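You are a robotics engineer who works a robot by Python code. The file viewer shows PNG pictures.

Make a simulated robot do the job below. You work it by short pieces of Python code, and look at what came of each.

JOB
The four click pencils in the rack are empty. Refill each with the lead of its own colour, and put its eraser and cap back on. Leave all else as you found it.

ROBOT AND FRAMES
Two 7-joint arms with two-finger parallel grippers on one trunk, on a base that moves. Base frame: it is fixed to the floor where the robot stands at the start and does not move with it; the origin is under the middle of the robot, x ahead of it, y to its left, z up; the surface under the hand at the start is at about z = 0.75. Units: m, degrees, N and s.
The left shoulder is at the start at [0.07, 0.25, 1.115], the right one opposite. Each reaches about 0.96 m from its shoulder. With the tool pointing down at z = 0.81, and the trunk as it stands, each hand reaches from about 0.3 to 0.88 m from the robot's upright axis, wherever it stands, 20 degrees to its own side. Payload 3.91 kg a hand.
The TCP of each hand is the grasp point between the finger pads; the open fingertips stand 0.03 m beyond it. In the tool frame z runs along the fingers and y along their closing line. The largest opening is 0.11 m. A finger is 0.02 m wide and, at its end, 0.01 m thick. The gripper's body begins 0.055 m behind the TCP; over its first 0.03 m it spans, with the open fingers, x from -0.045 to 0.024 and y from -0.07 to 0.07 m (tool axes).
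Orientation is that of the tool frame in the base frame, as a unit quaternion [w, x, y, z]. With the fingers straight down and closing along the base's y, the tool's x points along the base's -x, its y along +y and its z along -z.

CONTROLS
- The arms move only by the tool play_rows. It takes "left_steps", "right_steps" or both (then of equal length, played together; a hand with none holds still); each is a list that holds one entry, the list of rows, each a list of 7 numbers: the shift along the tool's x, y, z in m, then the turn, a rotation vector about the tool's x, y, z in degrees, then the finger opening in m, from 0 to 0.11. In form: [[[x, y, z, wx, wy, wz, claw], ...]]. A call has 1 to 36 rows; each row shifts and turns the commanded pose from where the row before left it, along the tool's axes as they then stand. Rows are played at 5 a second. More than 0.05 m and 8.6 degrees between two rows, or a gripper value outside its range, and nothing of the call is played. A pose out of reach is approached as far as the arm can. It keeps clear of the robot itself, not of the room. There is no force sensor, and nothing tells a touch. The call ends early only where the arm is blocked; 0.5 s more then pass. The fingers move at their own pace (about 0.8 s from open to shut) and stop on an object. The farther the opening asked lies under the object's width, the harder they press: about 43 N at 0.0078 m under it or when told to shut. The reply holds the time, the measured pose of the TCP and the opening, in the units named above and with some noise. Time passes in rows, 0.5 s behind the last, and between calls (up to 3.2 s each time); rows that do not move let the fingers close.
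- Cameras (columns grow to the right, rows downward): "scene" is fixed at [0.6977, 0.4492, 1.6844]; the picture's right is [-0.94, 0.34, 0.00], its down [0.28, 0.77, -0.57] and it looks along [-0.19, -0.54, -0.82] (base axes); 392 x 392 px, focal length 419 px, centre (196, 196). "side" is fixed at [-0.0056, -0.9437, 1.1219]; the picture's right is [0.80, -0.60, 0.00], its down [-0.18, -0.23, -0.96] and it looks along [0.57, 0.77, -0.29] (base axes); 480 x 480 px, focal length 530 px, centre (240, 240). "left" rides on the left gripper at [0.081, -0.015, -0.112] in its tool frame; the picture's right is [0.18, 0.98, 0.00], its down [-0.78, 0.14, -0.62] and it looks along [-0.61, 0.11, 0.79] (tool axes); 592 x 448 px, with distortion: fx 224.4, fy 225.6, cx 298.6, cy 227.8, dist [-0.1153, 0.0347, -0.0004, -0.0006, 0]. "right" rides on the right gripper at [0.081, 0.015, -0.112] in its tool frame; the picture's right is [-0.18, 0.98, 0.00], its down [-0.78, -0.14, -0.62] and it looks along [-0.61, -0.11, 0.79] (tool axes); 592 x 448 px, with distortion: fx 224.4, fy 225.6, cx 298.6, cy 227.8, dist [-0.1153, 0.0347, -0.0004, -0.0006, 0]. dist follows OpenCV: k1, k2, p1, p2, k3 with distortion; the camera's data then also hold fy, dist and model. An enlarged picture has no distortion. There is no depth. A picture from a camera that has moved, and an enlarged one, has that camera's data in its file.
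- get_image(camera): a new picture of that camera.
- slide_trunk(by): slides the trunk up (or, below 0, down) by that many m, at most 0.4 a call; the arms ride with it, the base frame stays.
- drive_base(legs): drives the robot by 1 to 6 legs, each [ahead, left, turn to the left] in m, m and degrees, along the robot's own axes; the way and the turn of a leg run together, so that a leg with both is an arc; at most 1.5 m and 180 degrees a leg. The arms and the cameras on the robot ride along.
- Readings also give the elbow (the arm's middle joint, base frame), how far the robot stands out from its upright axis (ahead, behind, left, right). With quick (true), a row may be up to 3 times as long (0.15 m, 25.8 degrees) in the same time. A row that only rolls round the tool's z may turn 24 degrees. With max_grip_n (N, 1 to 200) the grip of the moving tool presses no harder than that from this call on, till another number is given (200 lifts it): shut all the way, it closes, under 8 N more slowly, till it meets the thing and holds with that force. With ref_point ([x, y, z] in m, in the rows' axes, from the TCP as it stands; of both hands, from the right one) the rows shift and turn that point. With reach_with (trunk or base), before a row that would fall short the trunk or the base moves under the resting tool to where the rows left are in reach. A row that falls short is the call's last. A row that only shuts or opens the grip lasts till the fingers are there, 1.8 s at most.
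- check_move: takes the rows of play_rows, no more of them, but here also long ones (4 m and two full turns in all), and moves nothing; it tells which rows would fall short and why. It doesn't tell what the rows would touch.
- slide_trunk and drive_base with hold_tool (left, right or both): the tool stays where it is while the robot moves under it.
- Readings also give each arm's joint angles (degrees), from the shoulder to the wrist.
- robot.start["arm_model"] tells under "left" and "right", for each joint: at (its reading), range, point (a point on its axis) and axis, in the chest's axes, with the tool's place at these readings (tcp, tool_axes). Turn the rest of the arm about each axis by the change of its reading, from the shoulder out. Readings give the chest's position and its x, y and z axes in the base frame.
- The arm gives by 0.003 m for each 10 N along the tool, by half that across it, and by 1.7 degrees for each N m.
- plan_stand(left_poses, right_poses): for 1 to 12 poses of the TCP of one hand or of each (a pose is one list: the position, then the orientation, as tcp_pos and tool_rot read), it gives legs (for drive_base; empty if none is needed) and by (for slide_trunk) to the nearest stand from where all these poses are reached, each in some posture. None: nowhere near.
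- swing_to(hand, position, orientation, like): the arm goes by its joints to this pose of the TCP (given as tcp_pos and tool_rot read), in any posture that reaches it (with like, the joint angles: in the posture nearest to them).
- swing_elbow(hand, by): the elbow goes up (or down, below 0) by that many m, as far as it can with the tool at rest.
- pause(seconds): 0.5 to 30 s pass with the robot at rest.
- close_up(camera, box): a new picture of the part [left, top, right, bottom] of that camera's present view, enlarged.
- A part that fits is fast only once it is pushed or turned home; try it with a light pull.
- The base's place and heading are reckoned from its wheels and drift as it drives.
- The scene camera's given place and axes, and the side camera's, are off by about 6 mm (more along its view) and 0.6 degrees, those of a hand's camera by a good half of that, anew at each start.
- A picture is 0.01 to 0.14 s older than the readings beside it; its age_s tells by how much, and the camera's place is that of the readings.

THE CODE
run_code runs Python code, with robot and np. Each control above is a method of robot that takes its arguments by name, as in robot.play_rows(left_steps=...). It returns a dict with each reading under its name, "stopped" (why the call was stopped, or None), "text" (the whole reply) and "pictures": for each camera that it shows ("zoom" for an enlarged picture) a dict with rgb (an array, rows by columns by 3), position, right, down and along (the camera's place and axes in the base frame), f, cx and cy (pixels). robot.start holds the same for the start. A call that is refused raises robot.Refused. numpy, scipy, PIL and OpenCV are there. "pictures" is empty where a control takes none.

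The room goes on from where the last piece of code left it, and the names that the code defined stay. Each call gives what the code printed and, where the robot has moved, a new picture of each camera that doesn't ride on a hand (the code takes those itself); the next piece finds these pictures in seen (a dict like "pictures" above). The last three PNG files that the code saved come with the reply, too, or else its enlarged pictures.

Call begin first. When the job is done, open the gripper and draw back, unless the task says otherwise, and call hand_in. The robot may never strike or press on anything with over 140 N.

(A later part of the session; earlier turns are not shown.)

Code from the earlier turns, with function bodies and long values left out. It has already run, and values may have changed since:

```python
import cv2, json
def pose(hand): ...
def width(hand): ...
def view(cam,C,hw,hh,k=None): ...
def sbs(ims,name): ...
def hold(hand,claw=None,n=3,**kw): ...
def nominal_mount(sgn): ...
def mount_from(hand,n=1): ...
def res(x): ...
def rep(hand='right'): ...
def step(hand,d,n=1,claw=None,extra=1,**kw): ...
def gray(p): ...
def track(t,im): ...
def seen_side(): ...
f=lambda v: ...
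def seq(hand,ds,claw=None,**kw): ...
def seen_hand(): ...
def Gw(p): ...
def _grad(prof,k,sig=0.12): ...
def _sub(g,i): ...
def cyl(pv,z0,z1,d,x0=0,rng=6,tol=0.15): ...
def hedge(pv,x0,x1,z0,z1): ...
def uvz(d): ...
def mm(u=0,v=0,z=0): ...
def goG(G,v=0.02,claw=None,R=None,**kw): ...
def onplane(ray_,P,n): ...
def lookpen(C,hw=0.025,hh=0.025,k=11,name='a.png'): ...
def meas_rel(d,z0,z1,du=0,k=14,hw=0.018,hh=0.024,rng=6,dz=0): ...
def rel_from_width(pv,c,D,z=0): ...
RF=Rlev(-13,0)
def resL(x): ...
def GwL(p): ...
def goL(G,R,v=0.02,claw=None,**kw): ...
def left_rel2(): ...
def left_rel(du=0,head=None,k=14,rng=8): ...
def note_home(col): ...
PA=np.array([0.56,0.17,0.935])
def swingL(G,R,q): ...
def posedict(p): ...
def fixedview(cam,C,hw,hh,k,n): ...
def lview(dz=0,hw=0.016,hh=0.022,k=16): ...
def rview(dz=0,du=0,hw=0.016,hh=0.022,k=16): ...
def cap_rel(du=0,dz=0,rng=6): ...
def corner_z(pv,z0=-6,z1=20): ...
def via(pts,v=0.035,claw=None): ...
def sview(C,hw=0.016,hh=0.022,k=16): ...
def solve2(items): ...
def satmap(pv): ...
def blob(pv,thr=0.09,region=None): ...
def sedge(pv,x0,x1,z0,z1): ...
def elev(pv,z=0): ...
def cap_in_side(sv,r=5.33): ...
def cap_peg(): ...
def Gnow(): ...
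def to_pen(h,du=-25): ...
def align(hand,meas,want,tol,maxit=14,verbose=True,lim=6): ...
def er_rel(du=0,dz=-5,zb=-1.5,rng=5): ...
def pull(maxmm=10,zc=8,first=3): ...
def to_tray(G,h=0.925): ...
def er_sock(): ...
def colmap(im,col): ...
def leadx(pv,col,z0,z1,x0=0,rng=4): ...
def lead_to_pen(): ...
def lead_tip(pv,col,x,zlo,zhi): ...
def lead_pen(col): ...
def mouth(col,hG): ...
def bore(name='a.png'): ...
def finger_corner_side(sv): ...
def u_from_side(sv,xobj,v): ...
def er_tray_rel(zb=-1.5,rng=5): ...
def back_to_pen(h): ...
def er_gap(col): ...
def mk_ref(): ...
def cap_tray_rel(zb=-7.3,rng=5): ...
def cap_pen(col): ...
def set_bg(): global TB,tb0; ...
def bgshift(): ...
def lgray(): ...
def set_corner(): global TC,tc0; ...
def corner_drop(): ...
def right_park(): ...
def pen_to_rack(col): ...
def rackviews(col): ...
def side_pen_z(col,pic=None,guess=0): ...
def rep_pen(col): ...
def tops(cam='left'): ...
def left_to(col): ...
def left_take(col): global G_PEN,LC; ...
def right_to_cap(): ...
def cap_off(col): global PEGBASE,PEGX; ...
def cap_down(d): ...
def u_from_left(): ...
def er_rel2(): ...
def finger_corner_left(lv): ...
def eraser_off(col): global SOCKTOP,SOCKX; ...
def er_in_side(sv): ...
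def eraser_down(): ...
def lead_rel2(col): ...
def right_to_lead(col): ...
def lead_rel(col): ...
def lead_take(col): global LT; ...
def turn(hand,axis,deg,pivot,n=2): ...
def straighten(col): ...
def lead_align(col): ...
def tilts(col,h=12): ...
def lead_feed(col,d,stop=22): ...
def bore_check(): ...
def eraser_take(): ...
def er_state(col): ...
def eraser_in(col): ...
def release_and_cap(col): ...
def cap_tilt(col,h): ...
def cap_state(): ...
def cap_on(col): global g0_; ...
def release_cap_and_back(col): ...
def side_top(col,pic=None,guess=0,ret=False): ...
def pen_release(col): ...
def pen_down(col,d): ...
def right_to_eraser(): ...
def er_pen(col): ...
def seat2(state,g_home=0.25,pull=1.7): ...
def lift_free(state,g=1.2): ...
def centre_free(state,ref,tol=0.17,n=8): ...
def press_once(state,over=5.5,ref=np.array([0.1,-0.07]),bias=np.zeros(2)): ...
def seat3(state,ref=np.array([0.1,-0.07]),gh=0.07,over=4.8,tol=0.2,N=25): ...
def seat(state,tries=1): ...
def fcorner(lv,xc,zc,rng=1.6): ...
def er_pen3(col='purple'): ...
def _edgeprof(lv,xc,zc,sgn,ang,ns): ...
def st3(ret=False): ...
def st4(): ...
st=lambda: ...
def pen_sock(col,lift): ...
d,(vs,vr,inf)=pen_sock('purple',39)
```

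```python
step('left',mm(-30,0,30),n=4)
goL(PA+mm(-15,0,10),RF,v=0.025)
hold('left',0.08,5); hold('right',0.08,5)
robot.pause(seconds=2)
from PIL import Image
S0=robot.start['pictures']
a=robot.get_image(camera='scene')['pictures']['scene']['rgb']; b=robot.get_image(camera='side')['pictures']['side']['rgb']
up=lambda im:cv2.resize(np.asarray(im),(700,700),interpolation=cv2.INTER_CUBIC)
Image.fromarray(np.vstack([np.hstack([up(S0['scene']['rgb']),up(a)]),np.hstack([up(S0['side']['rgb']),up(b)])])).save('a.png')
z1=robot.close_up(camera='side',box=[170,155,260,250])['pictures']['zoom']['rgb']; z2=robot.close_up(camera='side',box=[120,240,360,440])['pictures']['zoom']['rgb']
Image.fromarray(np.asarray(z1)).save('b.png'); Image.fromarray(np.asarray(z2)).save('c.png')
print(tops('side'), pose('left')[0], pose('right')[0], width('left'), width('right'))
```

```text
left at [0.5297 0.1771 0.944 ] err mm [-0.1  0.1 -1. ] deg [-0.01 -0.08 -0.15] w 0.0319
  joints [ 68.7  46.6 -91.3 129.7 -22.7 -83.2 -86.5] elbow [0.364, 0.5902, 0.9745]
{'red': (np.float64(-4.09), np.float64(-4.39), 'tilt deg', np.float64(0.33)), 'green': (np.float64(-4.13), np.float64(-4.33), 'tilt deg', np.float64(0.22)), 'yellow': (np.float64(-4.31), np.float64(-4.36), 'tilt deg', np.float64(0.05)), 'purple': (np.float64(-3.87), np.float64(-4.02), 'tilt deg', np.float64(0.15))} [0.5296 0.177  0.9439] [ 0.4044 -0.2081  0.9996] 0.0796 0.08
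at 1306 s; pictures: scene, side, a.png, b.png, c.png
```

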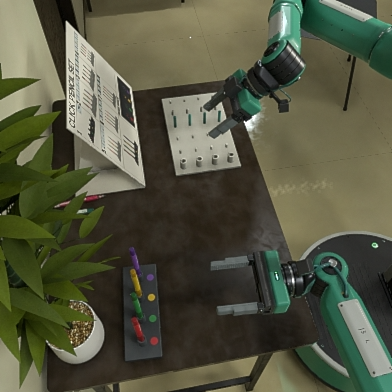

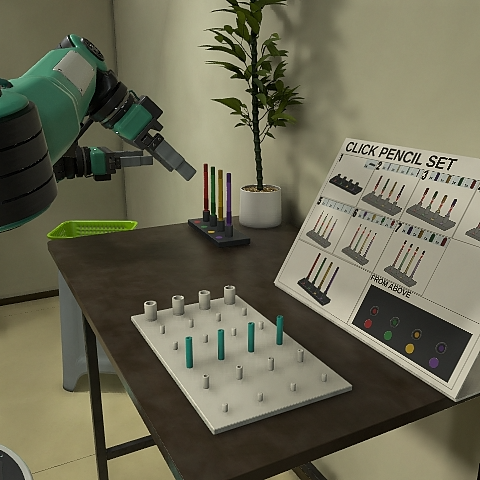

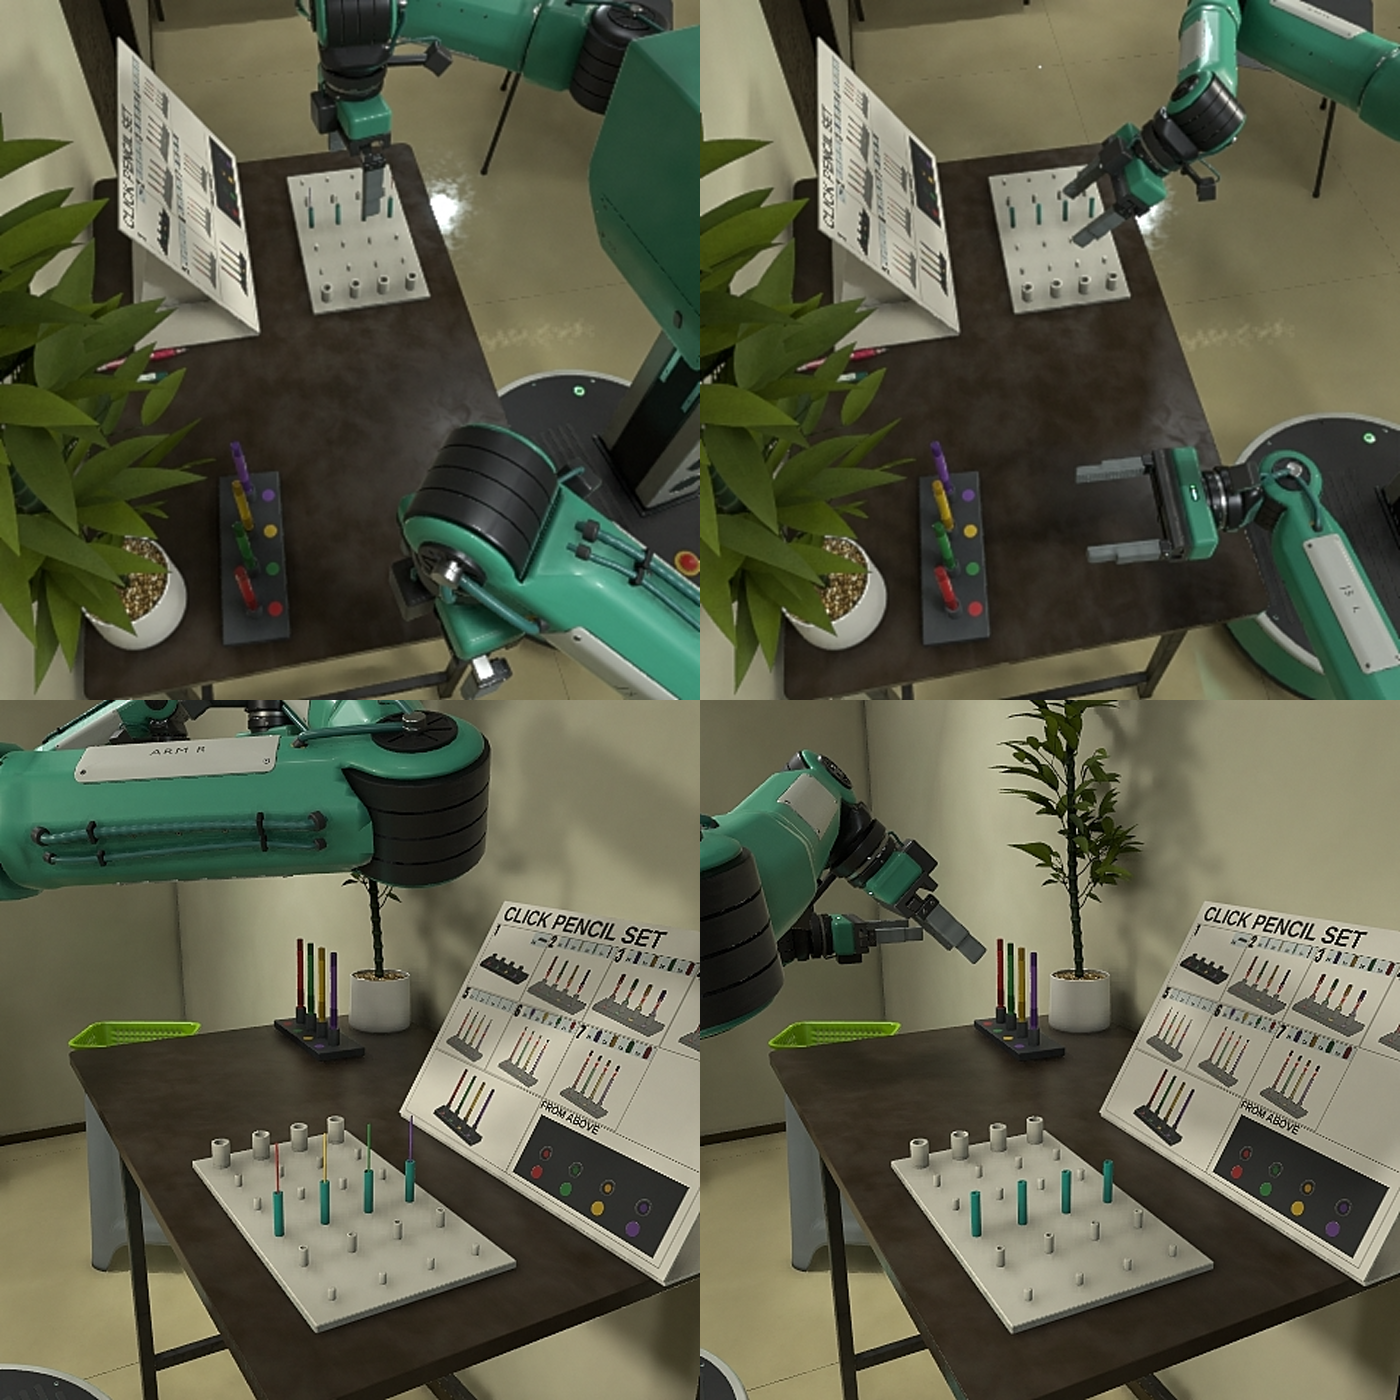

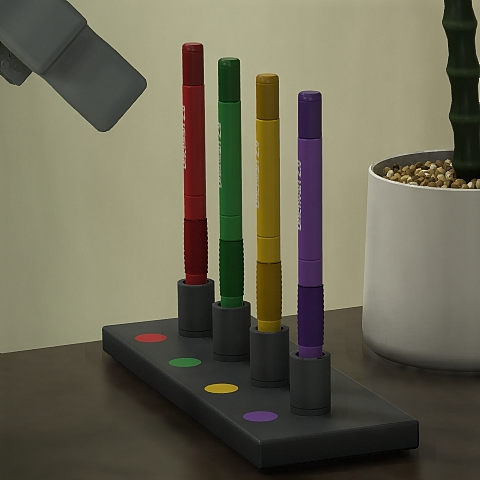

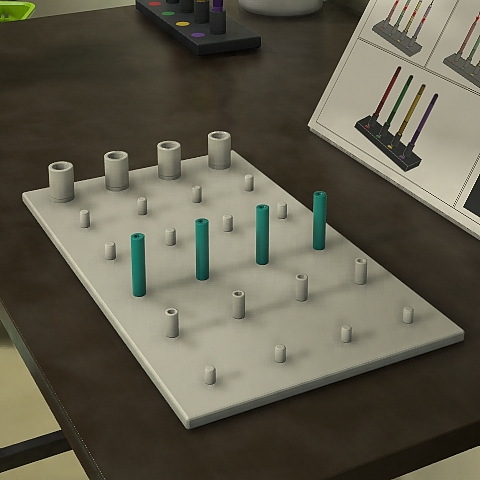

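Request:
hand_in()

```text
Handed in.
```

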